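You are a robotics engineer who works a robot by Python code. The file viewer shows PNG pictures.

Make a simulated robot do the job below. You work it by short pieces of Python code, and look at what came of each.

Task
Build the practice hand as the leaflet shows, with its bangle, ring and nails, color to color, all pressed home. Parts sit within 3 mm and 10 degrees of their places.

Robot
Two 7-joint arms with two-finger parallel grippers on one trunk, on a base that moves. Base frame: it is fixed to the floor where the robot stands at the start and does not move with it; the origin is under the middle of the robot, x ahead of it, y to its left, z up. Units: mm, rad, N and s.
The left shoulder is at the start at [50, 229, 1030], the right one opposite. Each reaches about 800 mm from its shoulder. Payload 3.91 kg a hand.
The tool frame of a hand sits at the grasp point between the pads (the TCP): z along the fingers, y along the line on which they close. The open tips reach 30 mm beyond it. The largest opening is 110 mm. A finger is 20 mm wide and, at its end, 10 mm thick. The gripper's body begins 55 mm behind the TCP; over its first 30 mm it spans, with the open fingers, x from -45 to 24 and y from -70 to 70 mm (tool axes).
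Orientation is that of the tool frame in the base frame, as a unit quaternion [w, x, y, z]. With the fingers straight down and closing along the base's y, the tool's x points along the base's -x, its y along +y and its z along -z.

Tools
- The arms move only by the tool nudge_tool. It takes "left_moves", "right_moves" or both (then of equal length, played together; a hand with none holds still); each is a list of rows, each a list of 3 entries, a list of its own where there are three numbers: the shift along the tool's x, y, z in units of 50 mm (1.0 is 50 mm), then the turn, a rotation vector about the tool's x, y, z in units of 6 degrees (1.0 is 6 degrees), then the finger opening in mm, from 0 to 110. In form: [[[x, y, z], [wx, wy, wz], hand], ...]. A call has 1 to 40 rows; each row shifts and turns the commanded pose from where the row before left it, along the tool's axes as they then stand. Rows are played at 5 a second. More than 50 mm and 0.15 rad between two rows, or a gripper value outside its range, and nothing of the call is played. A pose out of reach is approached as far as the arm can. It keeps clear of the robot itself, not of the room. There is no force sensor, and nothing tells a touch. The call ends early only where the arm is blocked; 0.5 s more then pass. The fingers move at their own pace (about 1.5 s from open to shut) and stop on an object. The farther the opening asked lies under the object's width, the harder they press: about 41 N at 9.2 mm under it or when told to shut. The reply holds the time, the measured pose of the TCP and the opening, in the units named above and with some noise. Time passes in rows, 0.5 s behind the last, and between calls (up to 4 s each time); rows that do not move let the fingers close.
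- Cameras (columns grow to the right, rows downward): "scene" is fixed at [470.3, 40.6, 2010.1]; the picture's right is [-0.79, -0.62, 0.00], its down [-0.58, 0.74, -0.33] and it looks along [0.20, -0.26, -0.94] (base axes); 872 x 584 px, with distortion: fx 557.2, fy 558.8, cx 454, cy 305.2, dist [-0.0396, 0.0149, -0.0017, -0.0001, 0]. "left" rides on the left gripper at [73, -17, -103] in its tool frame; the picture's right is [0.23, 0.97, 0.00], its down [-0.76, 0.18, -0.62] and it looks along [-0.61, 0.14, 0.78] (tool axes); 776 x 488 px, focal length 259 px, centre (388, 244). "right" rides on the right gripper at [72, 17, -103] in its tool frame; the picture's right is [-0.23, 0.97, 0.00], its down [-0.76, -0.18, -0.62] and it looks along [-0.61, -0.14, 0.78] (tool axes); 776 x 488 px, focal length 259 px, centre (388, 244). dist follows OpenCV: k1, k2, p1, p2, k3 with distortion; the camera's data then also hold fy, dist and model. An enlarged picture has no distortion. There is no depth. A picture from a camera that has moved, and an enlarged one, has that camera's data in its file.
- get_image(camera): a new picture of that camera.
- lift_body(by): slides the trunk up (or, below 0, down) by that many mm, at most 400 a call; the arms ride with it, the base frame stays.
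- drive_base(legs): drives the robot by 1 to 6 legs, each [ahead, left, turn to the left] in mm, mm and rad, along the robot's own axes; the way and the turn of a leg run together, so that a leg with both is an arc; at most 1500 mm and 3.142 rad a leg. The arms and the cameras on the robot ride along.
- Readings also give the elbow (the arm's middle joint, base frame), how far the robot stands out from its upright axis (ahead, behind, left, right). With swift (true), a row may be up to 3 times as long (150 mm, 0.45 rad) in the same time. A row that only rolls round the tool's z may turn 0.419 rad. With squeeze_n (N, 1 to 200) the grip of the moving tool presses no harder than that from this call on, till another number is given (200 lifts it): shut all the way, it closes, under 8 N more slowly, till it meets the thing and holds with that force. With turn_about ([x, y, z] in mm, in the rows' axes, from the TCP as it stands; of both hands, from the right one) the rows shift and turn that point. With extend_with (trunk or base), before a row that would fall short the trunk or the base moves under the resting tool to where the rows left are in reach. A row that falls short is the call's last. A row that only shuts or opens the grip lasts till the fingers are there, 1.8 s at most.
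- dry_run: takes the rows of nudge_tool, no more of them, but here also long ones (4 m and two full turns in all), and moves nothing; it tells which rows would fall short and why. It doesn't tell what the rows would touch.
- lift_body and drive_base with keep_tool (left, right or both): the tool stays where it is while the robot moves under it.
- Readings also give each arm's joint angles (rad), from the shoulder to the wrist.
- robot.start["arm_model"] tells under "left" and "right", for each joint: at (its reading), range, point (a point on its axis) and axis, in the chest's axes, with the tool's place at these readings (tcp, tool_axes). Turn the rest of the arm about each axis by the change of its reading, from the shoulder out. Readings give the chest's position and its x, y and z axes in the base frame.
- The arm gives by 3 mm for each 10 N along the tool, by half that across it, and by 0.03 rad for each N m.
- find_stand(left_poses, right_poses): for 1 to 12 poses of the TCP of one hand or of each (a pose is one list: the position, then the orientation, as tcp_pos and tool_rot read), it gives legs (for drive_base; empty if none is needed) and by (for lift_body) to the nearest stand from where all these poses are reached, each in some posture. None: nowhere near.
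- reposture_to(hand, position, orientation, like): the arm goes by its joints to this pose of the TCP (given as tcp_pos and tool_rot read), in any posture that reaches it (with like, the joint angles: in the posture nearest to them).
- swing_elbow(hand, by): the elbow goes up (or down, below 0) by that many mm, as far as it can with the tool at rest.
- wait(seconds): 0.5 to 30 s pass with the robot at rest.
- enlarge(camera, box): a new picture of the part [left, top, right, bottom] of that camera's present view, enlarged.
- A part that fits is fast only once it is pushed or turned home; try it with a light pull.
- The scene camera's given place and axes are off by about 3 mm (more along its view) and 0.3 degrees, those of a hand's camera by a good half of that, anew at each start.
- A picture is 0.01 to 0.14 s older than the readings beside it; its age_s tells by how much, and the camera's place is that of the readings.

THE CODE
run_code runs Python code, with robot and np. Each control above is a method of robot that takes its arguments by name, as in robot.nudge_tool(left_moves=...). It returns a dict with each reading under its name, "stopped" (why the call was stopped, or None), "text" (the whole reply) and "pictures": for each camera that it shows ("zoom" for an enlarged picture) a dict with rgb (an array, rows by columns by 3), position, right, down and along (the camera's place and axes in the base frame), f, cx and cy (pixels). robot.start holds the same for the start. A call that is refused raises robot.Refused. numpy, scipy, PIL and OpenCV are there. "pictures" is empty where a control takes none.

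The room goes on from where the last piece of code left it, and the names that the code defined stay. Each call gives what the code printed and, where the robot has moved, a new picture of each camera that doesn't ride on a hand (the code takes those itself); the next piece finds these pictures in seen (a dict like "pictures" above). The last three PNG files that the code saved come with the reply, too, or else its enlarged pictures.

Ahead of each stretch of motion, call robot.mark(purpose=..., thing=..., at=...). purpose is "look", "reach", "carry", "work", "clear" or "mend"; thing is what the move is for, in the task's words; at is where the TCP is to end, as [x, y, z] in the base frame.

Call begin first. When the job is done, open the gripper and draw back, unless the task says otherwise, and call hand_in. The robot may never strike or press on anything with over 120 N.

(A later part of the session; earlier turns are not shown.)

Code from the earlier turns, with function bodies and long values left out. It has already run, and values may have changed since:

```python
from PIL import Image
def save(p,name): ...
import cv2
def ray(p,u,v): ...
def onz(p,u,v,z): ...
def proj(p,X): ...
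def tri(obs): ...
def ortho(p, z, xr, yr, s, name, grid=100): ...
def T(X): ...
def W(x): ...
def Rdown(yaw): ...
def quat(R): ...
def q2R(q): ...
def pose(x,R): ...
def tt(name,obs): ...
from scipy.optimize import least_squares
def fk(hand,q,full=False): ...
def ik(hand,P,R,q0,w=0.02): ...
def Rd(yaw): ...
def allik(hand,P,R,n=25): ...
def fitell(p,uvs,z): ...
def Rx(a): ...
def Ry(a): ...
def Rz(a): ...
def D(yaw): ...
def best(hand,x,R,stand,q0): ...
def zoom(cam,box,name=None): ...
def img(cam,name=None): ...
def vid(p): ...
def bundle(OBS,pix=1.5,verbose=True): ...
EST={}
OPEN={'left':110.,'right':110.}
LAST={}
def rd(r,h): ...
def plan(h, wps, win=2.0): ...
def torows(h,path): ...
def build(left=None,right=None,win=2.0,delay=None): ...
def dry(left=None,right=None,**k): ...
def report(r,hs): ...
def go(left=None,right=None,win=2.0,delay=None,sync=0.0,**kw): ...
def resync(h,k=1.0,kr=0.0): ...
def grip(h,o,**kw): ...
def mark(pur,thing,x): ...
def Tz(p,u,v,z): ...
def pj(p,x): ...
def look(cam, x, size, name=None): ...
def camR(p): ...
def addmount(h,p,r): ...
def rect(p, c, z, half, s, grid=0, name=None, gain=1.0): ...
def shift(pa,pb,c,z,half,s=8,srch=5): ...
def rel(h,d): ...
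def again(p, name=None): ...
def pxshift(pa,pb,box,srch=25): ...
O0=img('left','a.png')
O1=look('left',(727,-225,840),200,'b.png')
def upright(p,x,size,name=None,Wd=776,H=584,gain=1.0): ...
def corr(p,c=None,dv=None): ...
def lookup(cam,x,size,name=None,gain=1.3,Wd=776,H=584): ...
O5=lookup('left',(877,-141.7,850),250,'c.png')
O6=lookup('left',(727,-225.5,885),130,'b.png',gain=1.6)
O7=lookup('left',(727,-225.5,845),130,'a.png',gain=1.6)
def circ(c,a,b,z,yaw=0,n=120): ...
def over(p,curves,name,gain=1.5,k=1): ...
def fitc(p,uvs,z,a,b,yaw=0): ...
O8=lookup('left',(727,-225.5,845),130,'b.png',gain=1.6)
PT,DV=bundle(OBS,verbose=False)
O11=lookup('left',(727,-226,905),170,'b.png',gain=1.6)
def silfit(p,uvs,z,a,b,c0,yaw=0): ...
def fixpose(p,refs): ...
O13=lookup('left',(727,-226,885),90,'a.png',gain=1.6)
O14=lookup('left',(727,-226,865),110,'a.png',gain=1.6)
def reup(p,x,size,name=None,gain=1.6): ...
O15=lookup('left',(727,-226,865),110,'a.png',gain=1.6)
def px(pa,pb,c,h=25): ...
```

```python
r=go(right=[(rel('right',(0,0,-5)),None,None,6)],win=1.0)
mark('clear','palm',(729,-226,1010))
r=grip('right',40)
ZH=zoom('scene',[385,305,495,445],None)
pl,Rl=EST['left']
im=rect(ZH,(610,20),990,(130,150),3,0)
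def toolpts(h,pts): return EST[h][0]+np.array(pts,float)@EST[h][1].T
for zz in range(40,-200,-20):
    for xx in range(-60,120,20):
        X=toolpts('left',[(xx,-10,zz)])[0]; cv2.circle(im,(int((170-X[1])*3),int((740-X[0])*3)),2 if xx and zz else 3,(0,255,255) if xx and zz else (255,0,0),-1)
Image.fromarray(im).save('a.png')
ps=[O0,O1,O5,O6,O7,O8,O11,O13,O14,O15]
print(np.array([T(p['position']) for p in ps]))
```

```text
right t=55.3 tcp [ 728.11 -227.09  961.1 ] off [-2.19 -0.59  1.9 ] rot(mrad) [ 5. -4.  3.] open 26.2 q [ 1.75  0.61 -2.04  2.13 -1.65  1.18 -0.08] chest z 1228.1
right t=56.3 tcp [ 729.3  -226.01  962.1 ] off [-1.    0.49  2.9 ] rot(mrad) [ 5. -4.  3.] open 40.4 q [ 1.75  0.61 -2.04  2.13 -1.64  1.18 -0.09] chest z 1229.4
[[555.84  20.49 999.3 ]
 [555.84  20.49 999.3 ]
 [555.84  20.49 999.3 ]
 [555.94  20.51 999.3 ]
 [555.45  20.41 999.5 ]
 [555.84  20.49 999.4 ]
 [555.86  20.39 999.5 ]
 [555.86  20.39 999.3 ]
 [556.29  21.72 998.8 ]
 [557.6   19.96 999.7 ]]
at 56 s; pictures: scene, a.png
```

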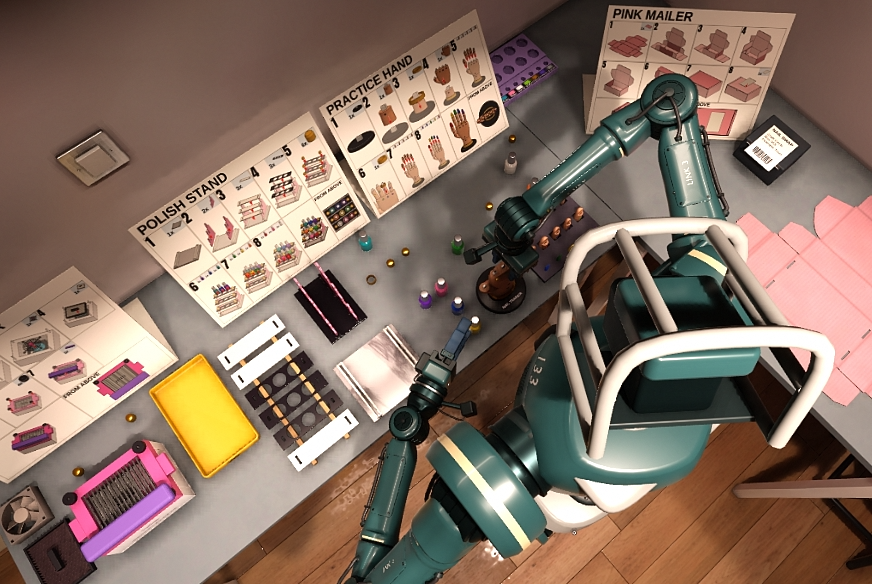

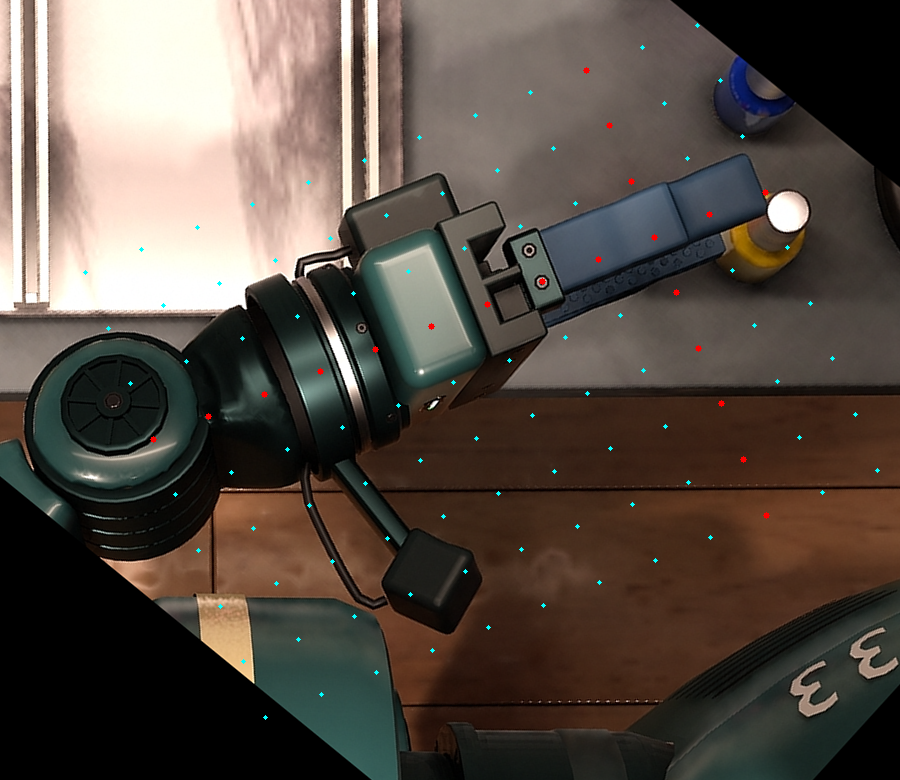

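```python
# the left hand stands still: use one fixed pose for its camera
FIX={'left':{k:np.array(O0[k]) for k in ('position','right','down','along')}}
def zoom(cam,box,name=None):
    r=robot.enlarge(camera=cam,box=[float(b) for b in box]); p=r['pictures']['zoom']; p['cam']=cam; p.update(FIX.get(cam,{}))
    if name: save(p,name)
    return p
def img(cam,name=None):
    r=robot.get_image(camera=cam); p=r['pictures'][cam]; p['cam']=cam; p.update(FIX.get(cam,{}))
    if name: save(p,name)
    return p
EST['right'][0]=rel('right',(-1.2,0,1.0))
for n in ('sg','sp','sr','sb','sy'): print(n,PT[n])
x=PT['sr']
mark('reach','red finger segment (thumb)',(x[0],x[1]-2,x[2]+2))
r=go(right=[(rel('right',(0,0,55)),None,None,30),((790,-380,1000),D(-89.3),36,42),((x[0],x[1]-2,x[2]+90),None,36,40),((x[0],x[1]-2,x[2]+44),None,36,22)])
E9=look('right',x,120,'a.png'); O16=lookup('left',x,90,'b.png'); O17=lookup('left',(727,-215,945),130,'c.png',gain=1.6)
```

```text
sg [ 806.32 -338.81  859.59]
sp [ 807.2  -381.62  845.14]
sr [ 807.38 -410.62  844.25]
sb [ 808.16 -453.9   856.75]
sy [ 808.66 -488.74  853.7 ]
right t=59.7 tcp [ 807.79 -413.26  889.6 ] off [ 0.41 -0.64  1.35] rot(mrad) [ 2. -1.  3.] open 36.2 q [ 1.63  0.97 -2.15  1.77 -1.65  1.04 -0.79] chest z 1231.7
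at 60 s; pictures: scene, a.png, b.png, c.png
```

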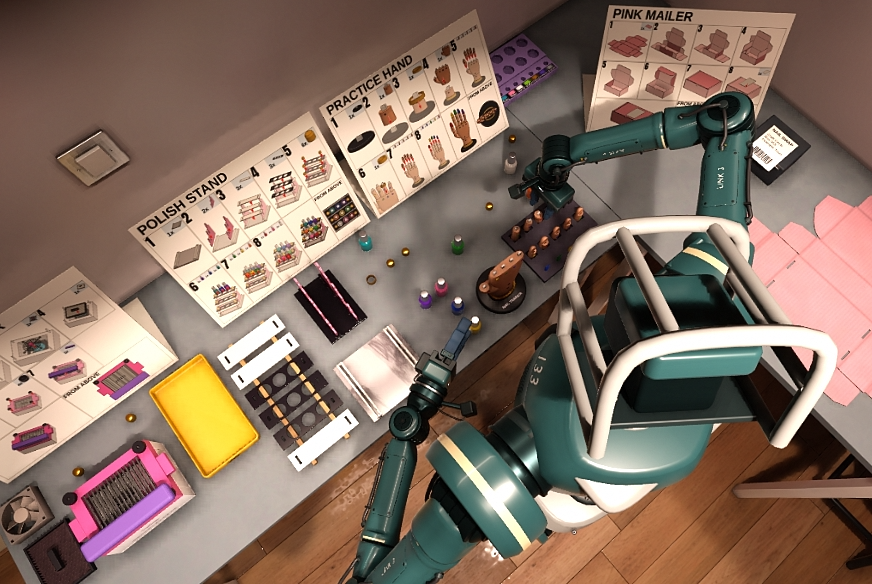

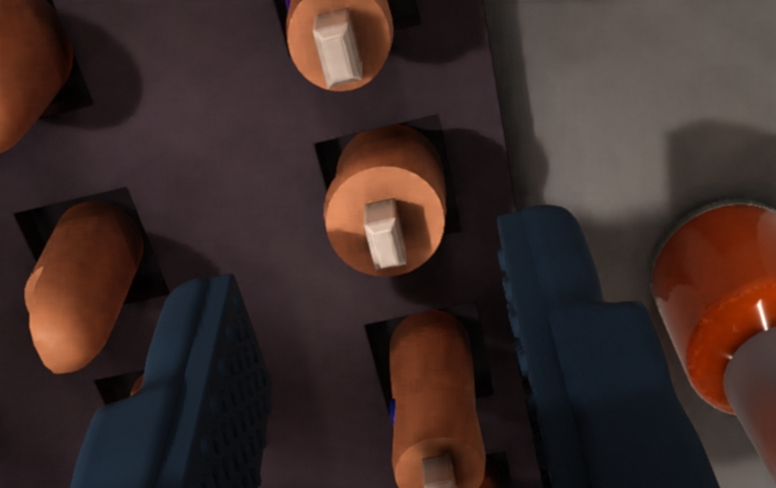

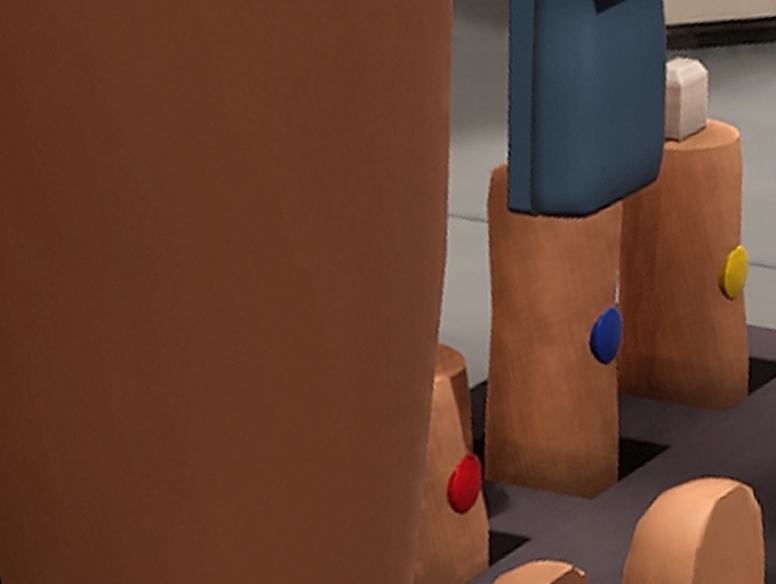

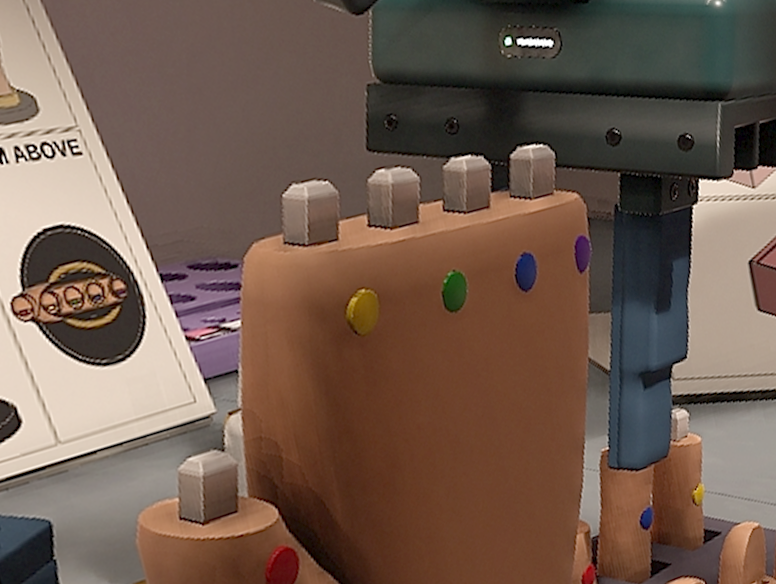

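```python
MOUNT=np.array([73.,17.3,-103.])
def tcpcam(p): return T(p['position'])-EST['right'][1]@MOUNT
tc=tcpcam(E9); print(tc,EST['right'][0])
a=Tz(E9,233,274,tc[2]-30); b_=Tz(E9,498,217,tc[2]-30); c_=Tz(E9,271,400,tc[2]-30); print(a,b_,c_,(a+b_)/2-tc)
print('peg',Tz(E9,388,250,844.25), 'purple',Tz(E9,342,60,845.1))
print('top',fitell(E9,[(385,165),(420,173),(443,205),(440,243),(415,270),(380,276),(345,260),(326,225),(330,195),(352,173)],836))
print(np.array([Tz(E9,*uv,810) for uv in [(315,144),(438,115),(458,232),(365,325),(477,304),(494,393)]]))
```

```text
[ 805.93 -412.97  888.7 ] [ 807.38 -412.62  888.25]
[ 786.08 -403.5   858.7 ] [ 824.32 -402.89  858.7 ] [ 785.44 -425.7   858.7 ] [ -0.73   9.78 -30.  ]
peg [ 807.19 -411.61  844.25] purple [ 806.9  -381.84  845.1 ]
top [ 807.07 -410.72   19.19   19.7    30.66]
[[ 795.52 -405.26  810.  ]
 [ 818.02 -404.79  810.  ]
 [ 817.84 -427.55  810.  ]
 [ 796.18 -443.6   810.  ]
 [ 819.02 -443.65  810.  ]
 [ 819.3  -465.57  810.  ]]
at 60 s; pictures: none, as the robot has not moved
```

```python
EST['right'][0]=np.array([805.6,-413.0,888.8])
r=go(right=[((807.2,-412.5,868),None,32,16),((807.2,-412.5,846.5),None,32,14)],win=1.5)
r=grip('right',8)
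E10=look('right',(807,-411,836),90,'a.png'); print(tcpcam(E10))
```

```text
right t=61.2 tcp [ 810.09 -408.85  848.2 ] off [2.89 3.65 1.7 ] rot(mrad) [ 2. -1.  3.] open 32.1 q [ 1.53  0.92 -2.16  1.69 -1.69  0.96 -0.78] chest z 1231.7
right t=61.9 tcp [ 810.   -408.88  848.2 ] off [2.8  3.62 1.7 ] rot(mrad) [0. 0. 2.] open 17.9 q [ 1.53  0.92 -2.16  1.69 -1.69  0.96 -0.78] chest z 1231.7
[ 807.9  -409.87  847.  ]
at 62 s; pictures: scene, a.png
```

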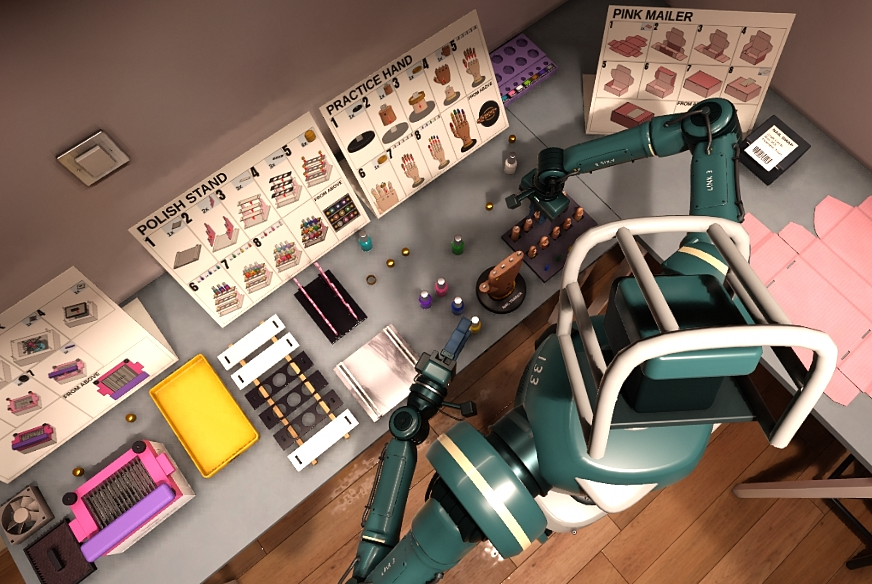

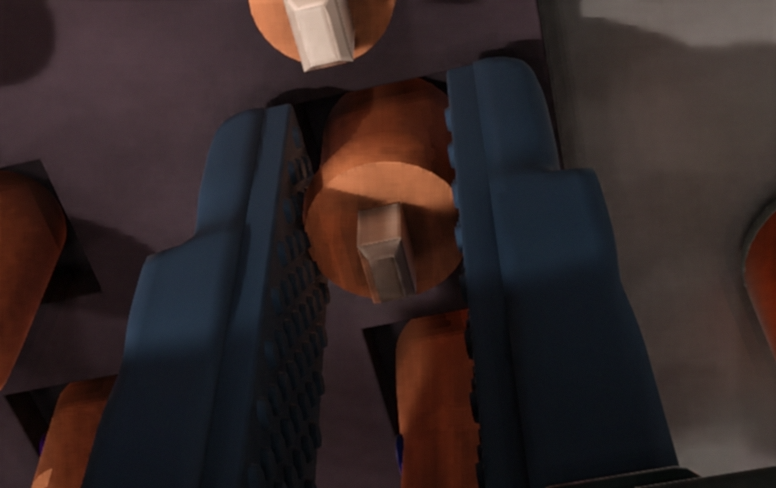

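```python
from scipy.spatial import cKDTree
def boxpts(x,y,z,s=5):
    g=[np.linspace(a,b,max(2,int(np.ceil((b-a)/s))+1)) for a,b in (x,y,z)]
    P=np.stack(np.meshgrid(*g,indexing='ij'),-1).reshape(-1,3)
    m=np.zeros(len(P),bool)
    for i,(a,b) in enumerate((x,y,z)): m|=np.isclose(P[:,i],a)|np.isclose(P[:,i],b)
    return P[m]
def handpts(o,side=1):
    h=o/2; parts={'fingers':np.vstack([boxpts((-10,10),(h,h+10),(5,30),3),boxpts((-10,10),(-h-10,-h),(5,30),3),boxpts((-12,12),(h,h+17),(-55,5)),boxpts((-12,12),(-h-17,-h),(-55,5))]),
     'body':np.vstack([boxpts((-26,26),(-70,70),(-115,-55)),boxpts((-46,-26),(-30,30),(-115,-70)),boxpts((-40,40),(-40,40),(-230,-115),8)]),
     'camera':np.vstack([boxpts((60,101),(17*side-20,17*side+20),(-132,-93)),boxpts((30,70),(0,14*side) if side>0 else (-14,0),(-150,-115))])}
    return parts
def cyl(c,r,z0,z1,s=4):
    t=np.arange(0,2*np.pi,s/max(r,2)); zs=np.linspace(z0,z1,max(2,int((z1-z0)/s)+1))
    return np.array([(c[0]+r*np.cos(a),c[1]+r*np.sin(a),z) for a in t for z in zs]+[(c[0],c[1],z1)])
ASM=np.array([727.3,-226.2])
HT={'r':926,'y':964,'g':964,'b':964,'p':964}; VOFF={'r':58,'y':33,'g':11,'b':-11,'p':-33}
TRAY={k:PT[k].copy() for k in ('sg','sp','sr','sb','sy','ty','tr','tb','tp','tg','nb','ng','ny','nr','np')}
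def world(skip=()):
    ob={'palm':boxpts((ASM[0]-13,ASM[0]+13),(ASM[1]-46,ASM[1]+46),(870,956)),'base':cyl(ASM,58,801,816)}
    for k in HT:
        if k not in skip: ob['finger '+k]=cyl(ASM+(0,VOFF[k]),9.5,900,HT[k])
    for k,x in TRAY.items():
        if k not in skip: ob[k]=cyl(x,{'s':9.5,'t':9,'n':4}[k[0]],810,x[2]+(18 if k[0]=='t' else 0))
    for i,c in enumerate([(811,-120),(868,-215),(1012,-53),(811,-73),(752,-130),(688,-128),(688,-79),(880,-450),(958,-458)]): ob['bottle%d'%i]=cyl(c,15,801,869,6)
    ob['left hand']=toolpts('left',np.vstack(list(handpts(OPEN['left'],-1).values())))
    return ob
def clear(wps,held=None,skip=(),lim=25,win=2.0):
    path=plan('right',wps,win); p0,R0=EST['right']; ob=world(skip); names=np.concatenate([[k]*len(v) for k,v in ob.items()]); tree=cKDTree(np.vstack(list(ob.values()))); res={}
    prev=(p0,R0,OPEN['right'])
    for i,(p,R,o) in enumerate(path):
        for s_ in (0.33,0.66,1):
            pp=prev[0]+(p-prev[0])*s_; hp=handpts(max(o,held[0]*2 if held else 0))
            parts={k:pp+v@R.T for k,v in hp.items()}
            if held: parts['part']=cyl(pp+R@np.array([0,0,25.]),held[0],pp[2]-held[1],pp[2]-20)
            for k,v in parts.items():
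                d,j=tree.query(v,distance_upper_bound=lim); m=d.argmin()
                if np.isfinite(d[m]):
                    key=(k,str(names[j[m]]))
                    if d[m]<res.get(key,(99,))[0]: res[key]=(round(float(d[m]),1),i)
        prev=(p,R,o)
    print(len(path),'rows; near:',res)
tx=np.r_[ASM+(0,58),926.]
wr=[(rel('right',(0,0,60)),None,None,25),((795,-350,975),None,None,42),((760,-220,1020),D(-90.5),None,42),(tx+(0,4,70),None,None,30),(tx+(0,4,51),None,None,12)]
clear(wr,(10,46),skip=('sr','r')); dry(right=wr)
```

```text
14 rows; near: {('fingers', 'sp'): (11.9, 0), ('part', 'sp'): (9.7, 2), ('fingers', 'palm'): (5.1, 12), ('fingers', 'finger p'): (17.8, 8), ('part', 'palm'): (1.2, 11), ('fingers', 'finger b'): (18.2, 8), ('fingers', 'finger g'): (18.5, 9), ('part', 'finger g'): (6.4, 9), ('fingers', 'finger y'): (3.3, 11), ('part', 'finger y'): (1.6, 9)}
14 rows: every row is in reach
at 62 s; pictures: scene
```

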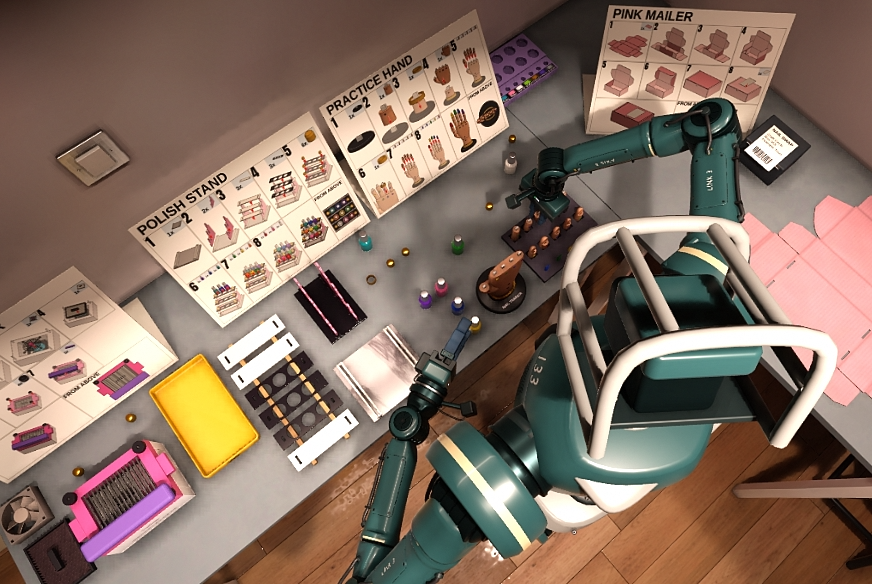

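```python
wr=[(rel('right',(0,0,62)),None,None,25),((800,-340,960),None,None,42),((785,-185,1000),D(-90.5),None,42),(tx+(0,10,64),None,None,25),(tx+(0,5,52),None,None,10)]
clear(wr,(10,46),skip=('sr','r'))
mark('carry','red finger segment onto the thumb peg',tx+(0,0,37))
r=go(right=wr); del TRAY['sr']
E11=look('right',tx+(0,0,8),70,'a.png'); O18=lookup('left',tx+(0,0,8),70,'b.png',gain=1.6); print(tcpcam(E11))
```

```text
15 rows; near: {('fingers', 'sp'): (11.9, 0), ('part', 'sp'): (10.0, 2), ('fingers', 'palm'): (6.9, 14), ('part', 'palm'): (4.8, 11), ('fingers', 'finger y'): (5.4, 11)}
right t=65.2 tcp [ 728.18 -162.24  979.8 ] off [0.88 0.96 1.8 ] rot(mrad) [ 2. -7.  6.] open 17.9 q [ 1.76  0.41 -1.97  2.04 -1.56  1.21  0.03] chest z 1228.1
[ 726.01 -162.55  980.1 ]
at 65 s; pictures: scene, a.png, b.png
```

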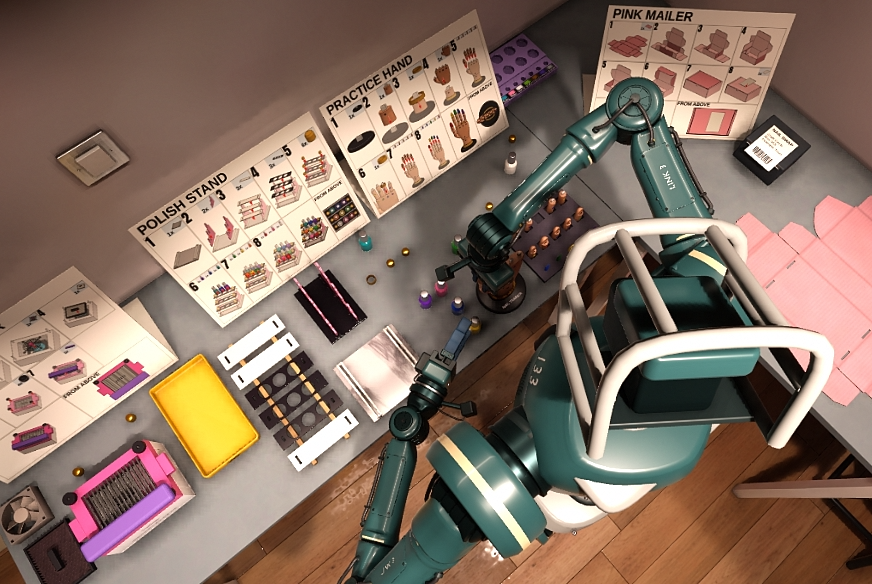

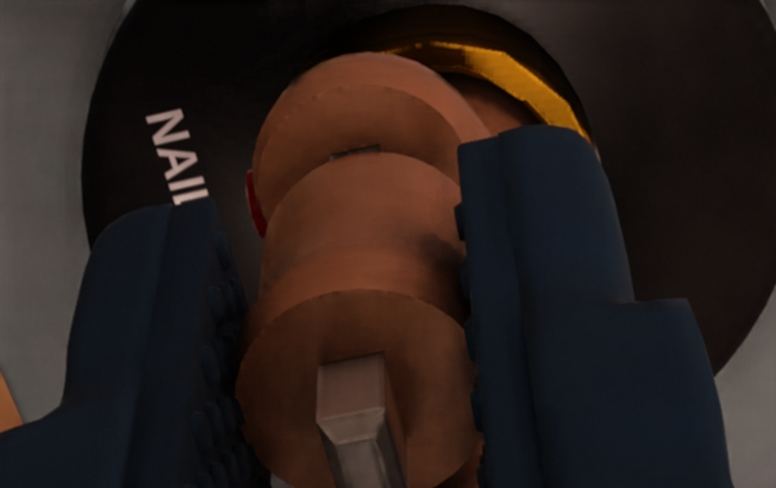

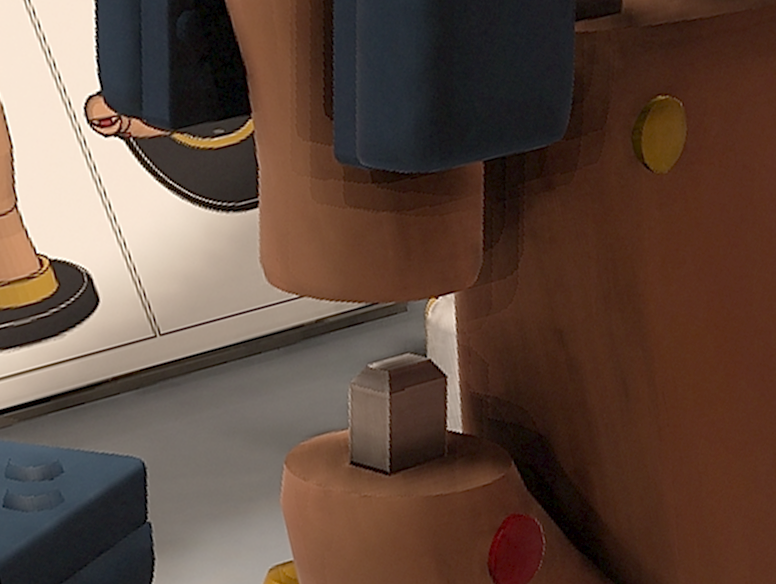

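```python
def pdist(p,C,uvs):
    Q=pj(p,C); A=Q[:-1];B=Q[1:]-A; out=[]
    for x in np.array(uvs,float):
        t=np.clip(((x-A)*B).sum(1)/(B*B).sum(1),0,1); d=x-(A+t[:,None]*B); i=np.argmin((d*d).sum(1)); out.append(np.sign(d[i,0]*B[i,1]-d[i,1]*B[i,0])*np.linalg.norm(d[i]))
    return out
def fitcirc(obs,c0,r0,rfix=False):
    def f(x): return np.r_[np.concatenate([pdist(p,circ(x[:2],x[3],x[3],x[2],n=90),uv) for p,uv in obs]),(x[3]-r0)*(50 if rfix else 0.3)]
    s=least_squares(f,np.r_[c0,r0],loss='soft_l1',f_scale=2,x_scale=1,diff_step=1e-5); return s.x,round(float(np.sqrt(np.mean(s.fun**2))),1)
def tr2(*obs):
    X,e=tri([(corr(p),u,v) for p,u,v in obs]); return T(X),e[0]
def show(E,O,curves,name='a.png'):
    a=over(E,curves,None,1.5); b=over(O,curves,None,1.0); a=np.vstack([a,np.zeros((b.shape[0]-a.shape[0],a.shape[1],3),np.uint8)])
    Image.fromarray(np.hstack([a,b])).save(name)
cp,e1=fitcirc([(O18,[(263,274),(270,285),(300,296),(370,303),(440,297),(472,285),(481,272)]),(E11,[(268,213),(283,188),(330,161),(375,152),(420,158),(455,178)])],(727,-166,934),10)
ct,e2=fitcirc([(O18,[(284,467),(330,489),(400,497),(470,489),(514,464),(330,434),(470,436)]),(E11,[(270,120),(310,93),(355,85),(410,92),(450,125),(460,150)])],(727,-168,918),10)
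print(cp,e1,ct,e2,'peg base corner',tr2((O18,390,474),(E11,332,154)),tr2((O18,351,464),(E11,380,145)))
show(E11,O18,[circ(cp[:2],cp[3],cp[3],cp[2]),circ(ct[:2],ct[3],ct[3],ct[2])])
```

```text
[ 726.33 -166.09  936.1     9.17] 6.6 [ 724.99 -168.25  918.48    9.78] 5.4 peg base corner (array([ 723.13, -164.86,  918.81]), 0.73) (array([ 727.89, -164.98,  918.72]), 0.83)
at 65 s; pictures: a.png
```

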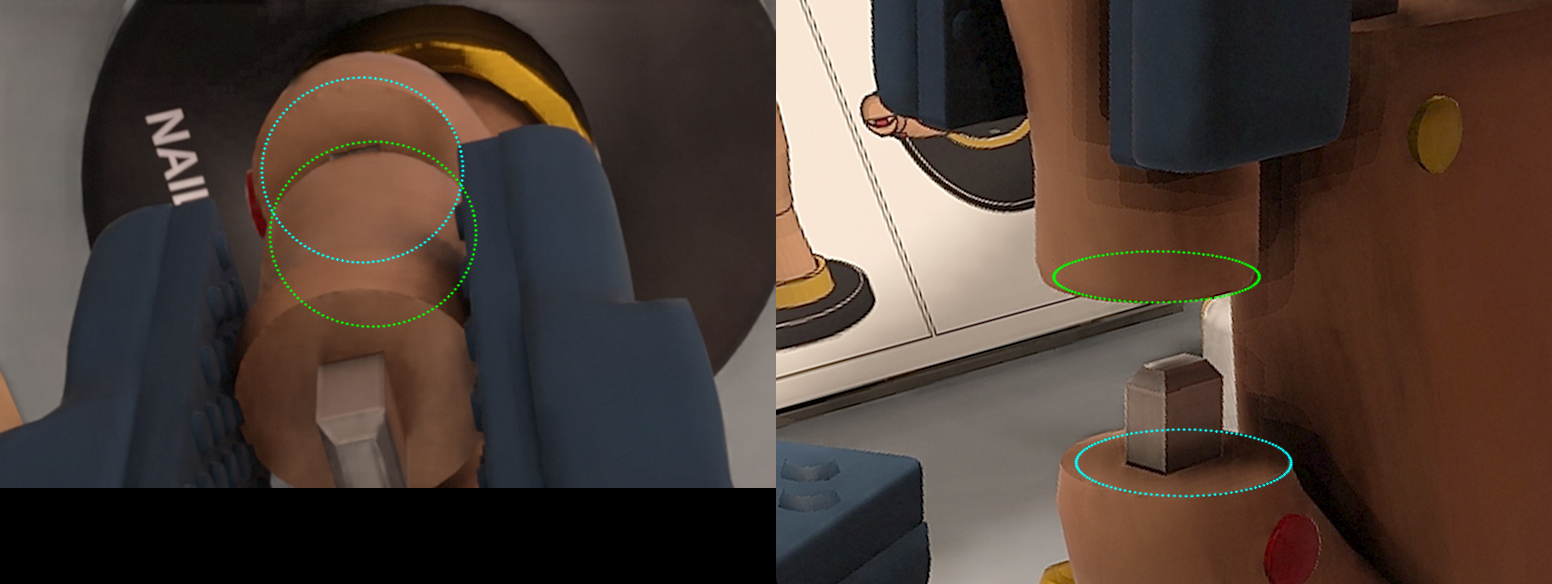

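```python
def moved(p,d): q=dict(p); q['position']=np.array(p['position'])+W(d); return q
def rectpts(c,a,b,z,yaw=0):
    P=np.array([(-a,b,0),(a,b,0),(a,-b,0),(-a,-b,0),(-a,b,0)],float)@Rz(yaw).T+np.array([c[0],c[1],z])
    return np.vstack([np.linspace(P[i],P[i+1],8,endpoint=False) for i in range(4)]+[P[:1]])
def joint(E,O,circs,pts=(),name='a.png'):
    # circs: (c0,r0,uvE,uvO); pts: (uvE,uvO)
    X0=[tr2((E,*a),(O,*b))[0] for a,b in pts]; n=len(circs)
    def f(x):
        E2=moved(E,x[:3]); res=[x[:3]/1.0]
        for i,(c0,r0,ue,uo) in enumerate(circs):
            c=x[3+4*i:7+4*i]; C=circ(c[:2],c[3],c[3],c[2],n=90)
            if ue: res.append(np.array(pdist(E2,C,ue))/2)
            if uo: res.append(np.array(pdist(O,C,uo))/2)
            res.append([(c[3]-r0)/1.0]); res.append((c[:3]-np.array(c0))/10)
        for i,(a,b) in enumerate(pts):
            X=x[3+4*n+3*i:6+4*n+3*i]; res+=[(pj(E2,X)[0]-a)/1.5,(pj(O,X)[0]-b)/1.5]
        return np.concatenate(res)
    x0=np.concatenate([np.zeros(3)]+[np.r_[c[0],c[1]] for c in circs]+X0)
    s=least_squares(lambda d:f(x0+d),np.zeros(len(x0)),loss='soft_l1',f_scale=1.5); x=x0+s.x
    C=x[3:3+4*n].reshape(-1,4); X=x[3+4*n:].reshape(-1,3)
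    print('cam offset',x[:3],'rms',round(float(np.sqrt(np.mean(s.fun**2))),2)); print(C); 
    if len(X): print(X)
    show(moved(E,x[:3]),O,[circ(c[:2],c[3],c[3],c[2]) for c in C]+([X] if len(X) else []),name)
    return C,X
C,X=joint(E11,O18,[((726,-166,936),10,[(268,213),(283,188),(330,161),(375,152),(420,158),(455,178)],[(263,274),(270,285),(300,296),(370,303),(440,297),(472,285),(481,272)]),
 ((725,-168,918),10,[(270,120),(310,93),(355,85),(410,92),(450,125),(460,150)],[(284,467),(330,489),(400,497),(470,489),(514,464),(330,434),(470,436)])],
 [((332,154),(390,474)),((380,145),(351,464))])
print(C[1]-C[0], Tz(O18,446,456,X[0][2]))
```

```text
cam offset [ 0.98  1.04 -0.93] rms 0.7
[[ 727.12 -165.96  936.11    9.82]
 [ 725.51 -167.72  918.55   10.43]]
[[ 723.65 -164.31  918.47]
 [ 728.41 -164.41  918.38]]
[ -1.61  -1.75 -17.56   0.61] [ 723.4  -171.8   918.47]
at 65 s; pictures: a.png
```

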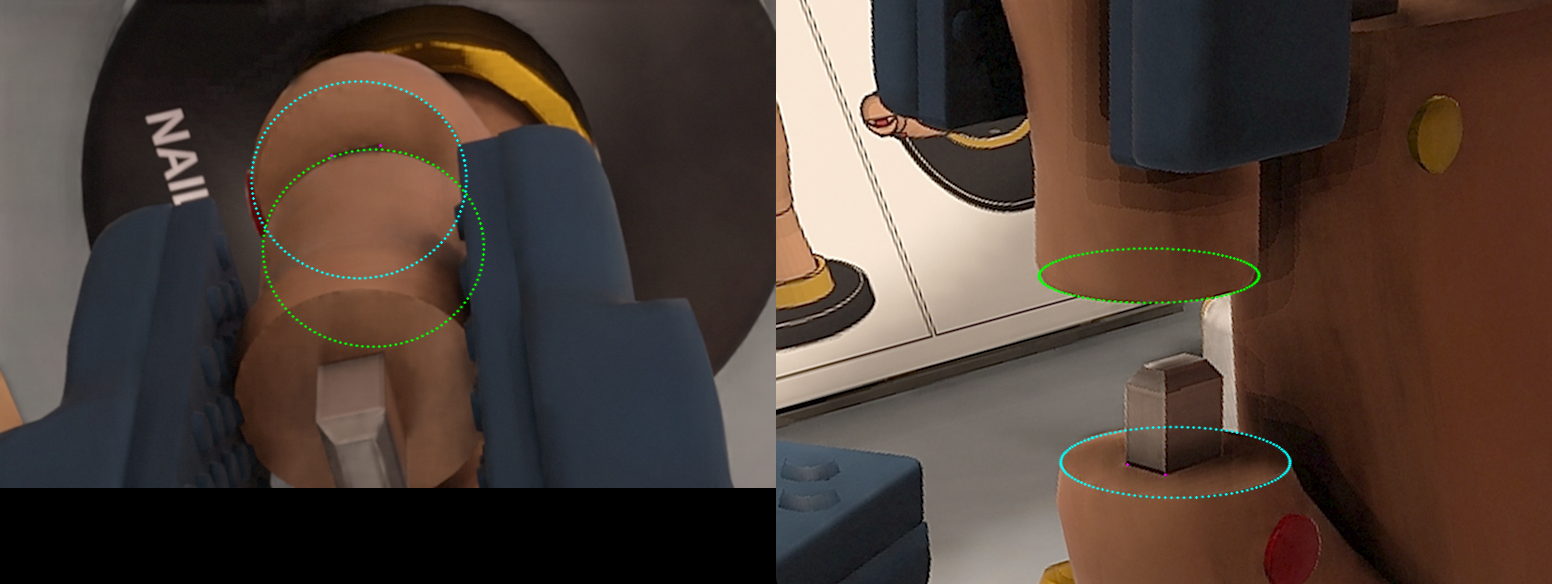

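```python
z0=EST['right'][0][2]
r=go(right=[(rel('right',(-1.35,-2.0,-4)),None,None,5),(rel('right',(-1.35,-2.0,-14.5)),None,None,5)],win=1.0)
O19=lookup('left',tx+(0,0,8),70,'a.png',gain=1.6)
```

```text
right t=66.5 tcp [ 729.1  -164.08  964.5 ] off [3.15 1.12 1.  ] rot(mrad) [ 3. -5.  6.] open 17.9 q [ 1.73  0.41 -1.99  2.04 -1.6   1.19  0.03] chest z 1228.1
at 67 s; pictures: scene, a.png
```

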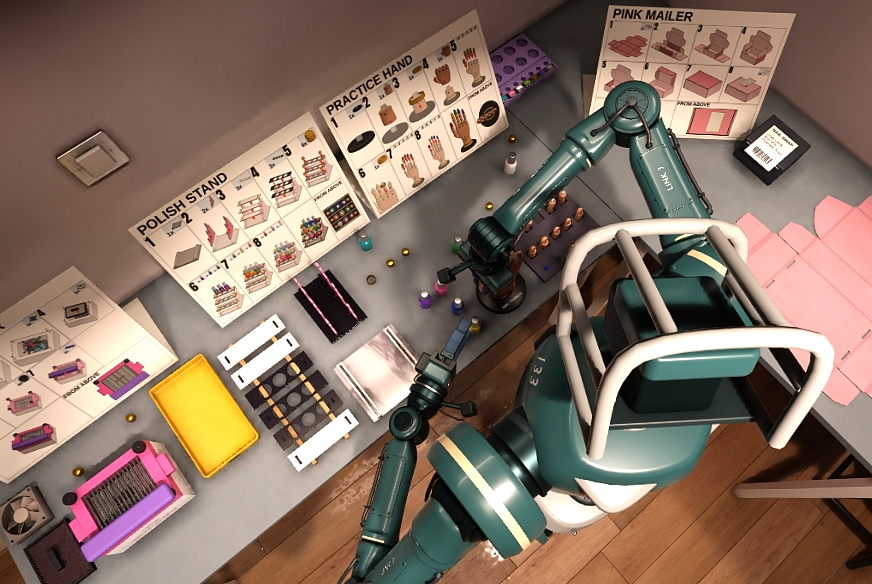

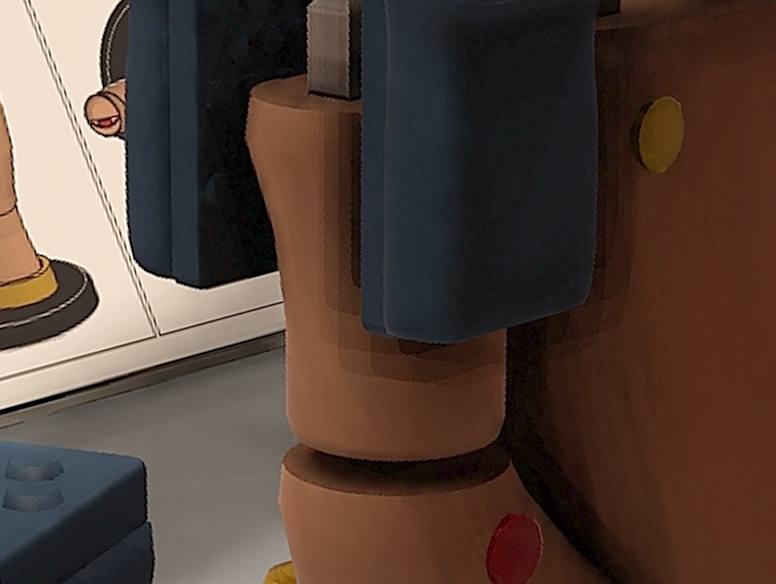

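```python
mark('work','red finger segment pressed home',rel('right',(0,0,-3)))
r=go(right=[(rel('right',(0,0,-9.3)),None,None,5)],win=1.0)
O20=lookup('left',tx+(0,0,0),70,'a.png',gain=1.6)
r=go(right=[(rel('right',(0,0,9.0)),None,None,6)],win=1.0)
O21=lookup('left',tx+(0,0,0),70,'b.png',gain=1.6)
```

```text
right t=67.3 tcp [ 727.12 -163.5   961.8 ] off [1.17 1.7  7.6 ] rot(mrad) [ 1. -6.  4.] open 17.9 q [ 1.74  0.4  -2.    2.04 -1.6   1.18  0.04] chest z 1228.7
right t=68.2 tcp [ 728.38 -163.63  962.3 ] off [ 2.43  1.57 -0.9 ] rot(mrad) [ 5. -4.  6.] open 17.9 q [ 1.74  0.4  -2.    2.04 -1.6   1.17  0.04] chest z 1227.9
at 68 s; pictures: scene, a.png, b.png
```

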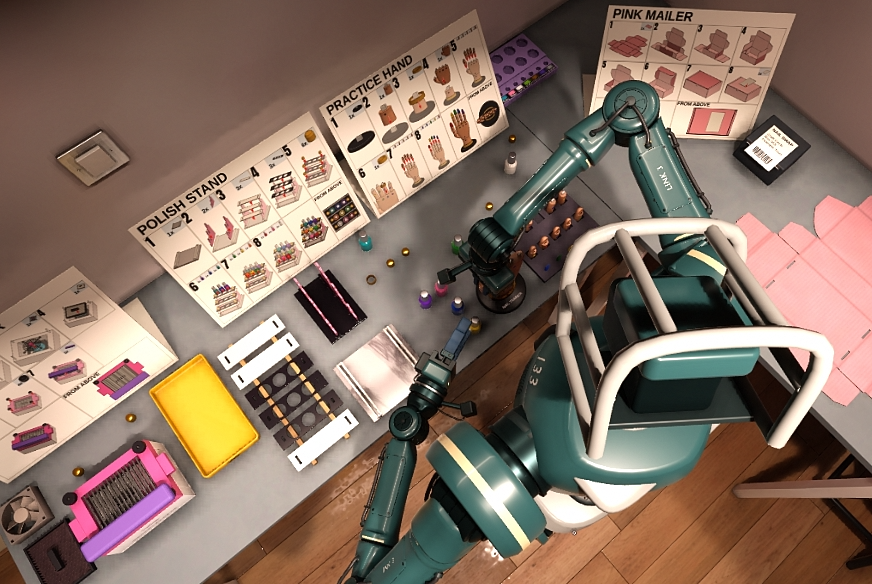

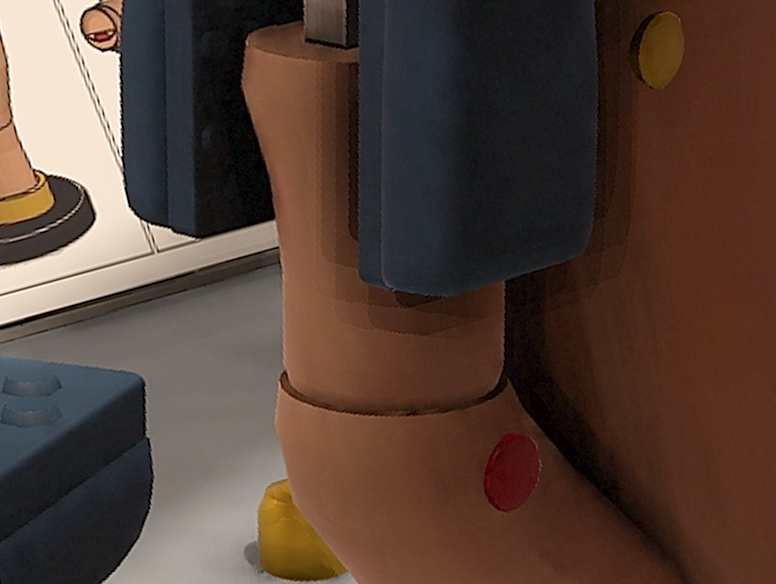

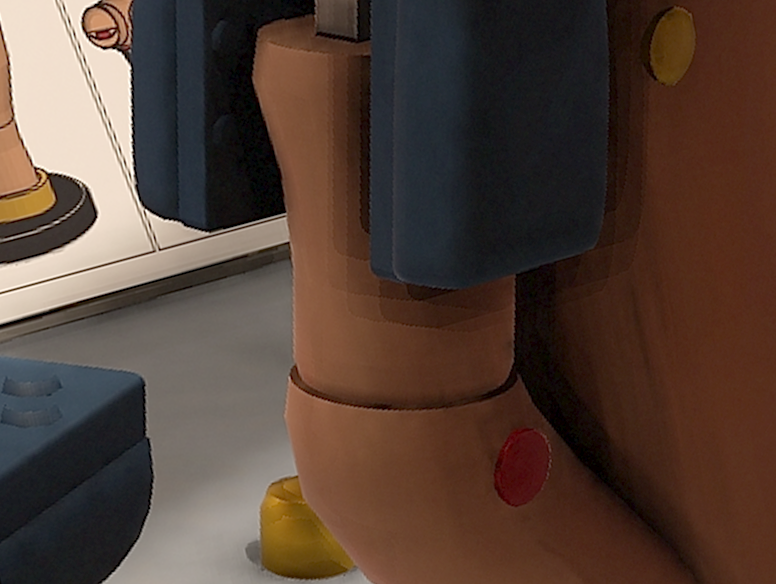

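```python
r=go(right=[(rel('right',(0,0,-3)),None,None,6)],win=1.0)
mark('clear','red finger segment',rel('right',(0,0,50)))
r=grip('right',32)
HT['r']=960; VOFF['r']=63
x=PT['sp']
wr=[(rel('right',(0,3,50)),None,None,28),((775,-215,1022),None,None,40),((805,-370,975),D(-89.3),32,42),((x[0],x[1]+2,x[2]+75),None,32,35),((x[0],x[1]+2,x[2]+44),None,32,22)]
clear(wr,None,skip=('sp',))
mark('reach','purple finger segment',(x[0],x[1]+2,x[2]+2))
r=go(right=wr)
E12=look('right',x,120,'a.png'); O22=lookup('left',(727,-205,945),130,'b.png',gain=1.6); print(tcpcam(E12))
```

```text
right t=68.9 tcp [ 728.39 -163.22  962.1 ] off [2.44 1.98 1.9 ] rot(mrad) [ 0. -3.  6.] open 17.9 q [ 1.74  0.4  -2.    2.04 -1.6   1.18  0.04] chest z 1228.3
right t=69.6 tcp [ 727.65 -163.58  959.7 ] off [ 1.7   1.62 -0.5 ] rot(mrad) [ 0. -3.  6.] open 31.7 q [ 1.73  0.4  -2.    2.04 -1.6   1.18  0.04] chest z 1228.1
13 rows; near: {('fingers', 'palm'): (3.7, 0), ('fingers', 'finger r'): (5.2, 0), ('fingers', 'finger y'): (13.2, 2), ('fingers', 'finger g'): (22.8, 4), ('fingers', 'finger b'): (24.1, 5), ('fingers', 'finger p'): (24.3, 5)}
right t=72.5 tcp [ 809.35 -377.78  889.9 ] off [2.15 1.84 0.76] rot(mrad) [ 6. -2.  3.] open 31.7 q [ 1.6   0.9  -2.11  1.78 -1.67  1.06 -0.69] chest z 1232.0
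[ 808.11 -377.56  891.1 ]
at 73 s; pictures: scene, a.png, b.png
```

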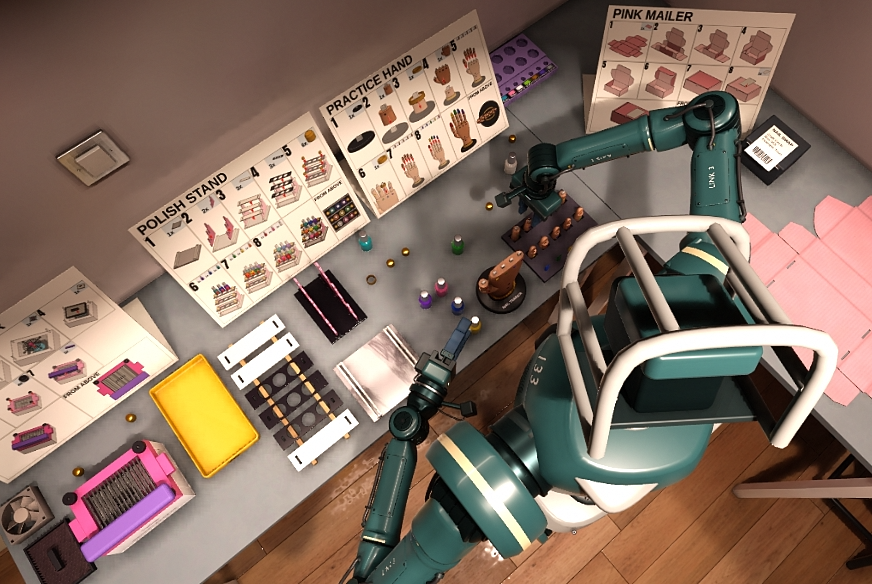

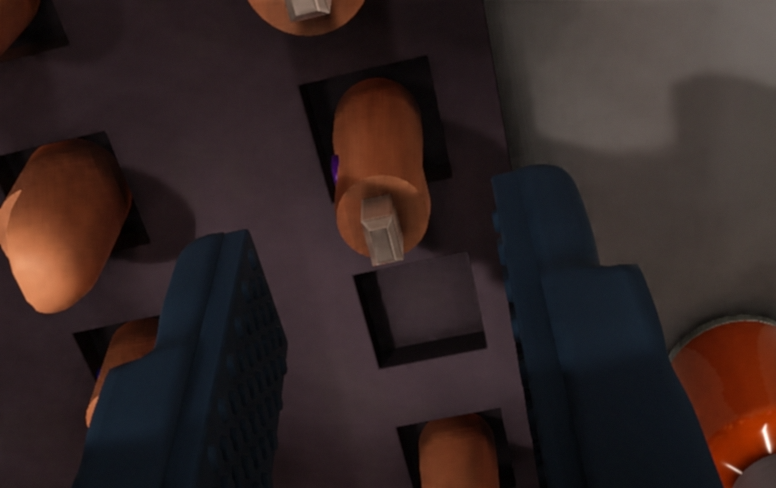

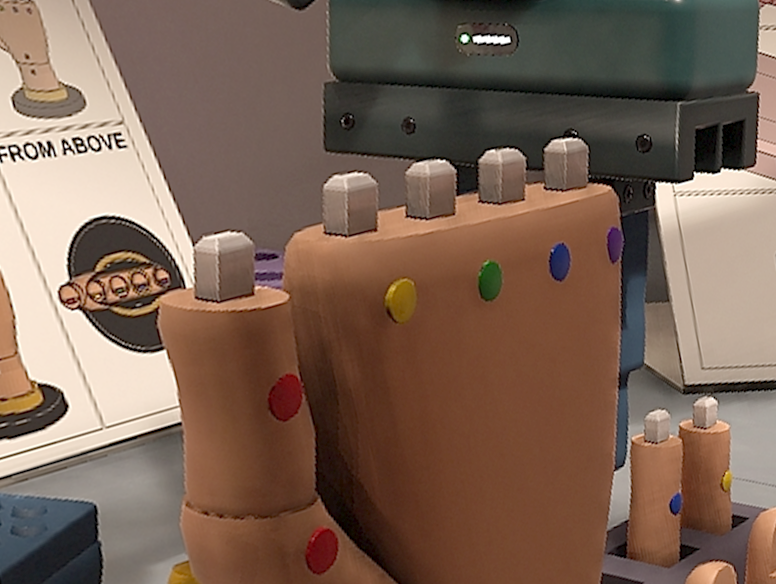

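```python
def axis_now(E): return tcpcam(E)+np.array([-0.7,-0.2,0])
def pickdown(E,uv,zf,dv,ztcp,o=None,close=6,xref=None):
    X=Tz(E,*uv,zf); a=axis_now(E); d=X-a; d[1]+=dv
    p=EST['right'][0]; zact=0.5*(a[2]+rd(LAST['r'],'right')[0][2]); 
    if xref is not None: p[:2]=np.array(xref[:2])+(0,dv)-d[:2]
    p[2]=0.5*(p[2]+zact)
    print('feature',X,'shift',d[:2])
    t=np.array([p[0]+d[0],p[1]+d[1],ztcp])
    go(right=[(t+(0,0,(p[2]-ztcp)*0.6),None,o,14),(t,None,o,14)],win=1.5)
    return grip('right',close)
x=PT['sp']
r=pickdown(E12,(386,247),x[2],1.5,x[2]+2.5,28,5,x)
del TRAY['sp']
tx=np.r_[ASM+(-1.0,-33),964.]
wr=[(rel('right',(0,0,62)),None,None,25),((790,-335,1000),None,None,42),((745,-275,1035),D(-90.5),None,36),(tx+(0,-1.5,62),None,None,22),(tx+(0,-1.5,52),None,None,10)]
clear(wr,(8,45),skip=('p',))
```

```text
feature [ 806.81 -382.07  845.14] shift [-0.6  -2.81]
right t=73.8 tcp [ 808.44 -381.98  848.  ] off [ 1.24 -1.86  0.36] rot(mrad) [ 4. -1.  3.] open 28.1 q [ 1.54  0.86 -2.17  1.71 -1.69  0.96 -0.7 ] chest z 1229.1
right t=74.6 tcp [ 808.44 -381.98  848.1 ] off [ 1.24 -1.86  0.46] rot(mrad) [ 4. -1.  3.] open 13.8 q [ 1.54  0.86 -2.17  1.71 -1.69  0.96 -0.69] chest z 1229.1
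12 rows; near: {('fingers', 'sg'): (21.0, 1), ('part', 'sg'): (20.0, 3), ('part', 'finger b'): (9.3, 11), ('fingers', 'finger b'): (22.8, 11)}
at 75 s; pictures: scene
```

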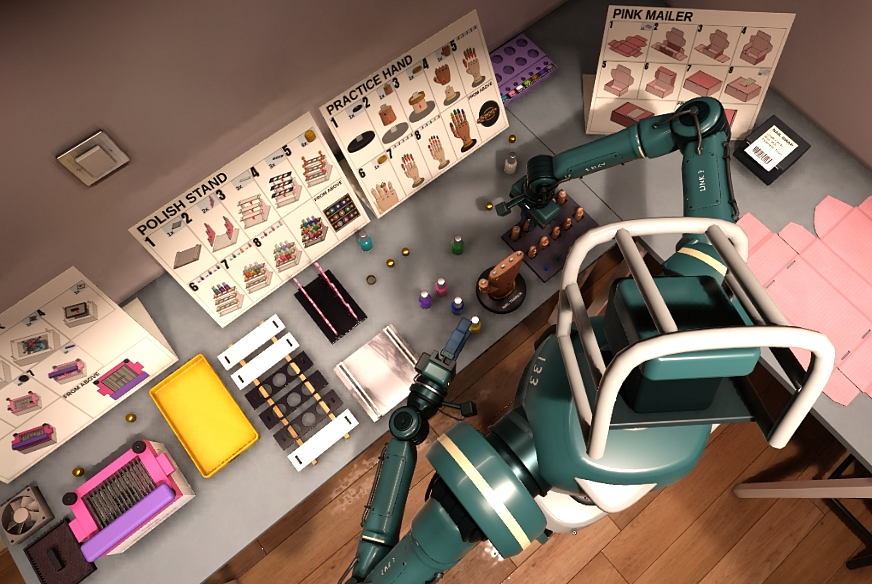

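```python
wr=[(rel('right',(0,0,62)),None,None,25),((790,-335,1000),None,None,42),((745,-278,1035),D(-90.5),None,36),(tx+(0,-5,62),None,None,22),(tx+(0,-5,51),None,None,10)]
mark('carry','purple finger segment onto its peg',tx+(0,-2.5,36))
r=go(right=wr)
E13=look('right',tx+(0,0,4),65,'a.png'); O23=lookup('left',tx+(0,0,4),65,'b.png',gain=1.6); print(tcpcam(E13))
```

```text
right t=77.5 tcp [ 726.   -265.15 1015.  ] off [-0.3  -0.95  0.  ] rot(mrad) [0. 0. 6.] open 13.8 q [ 1.87  0.78 -2.    2.21 -1.52  1.27 -0.2 ] chest z 1231.8
[ 724.8  -265.66 1013.7 ]
at 77 s; pictures: scene, a.png, b.png
```

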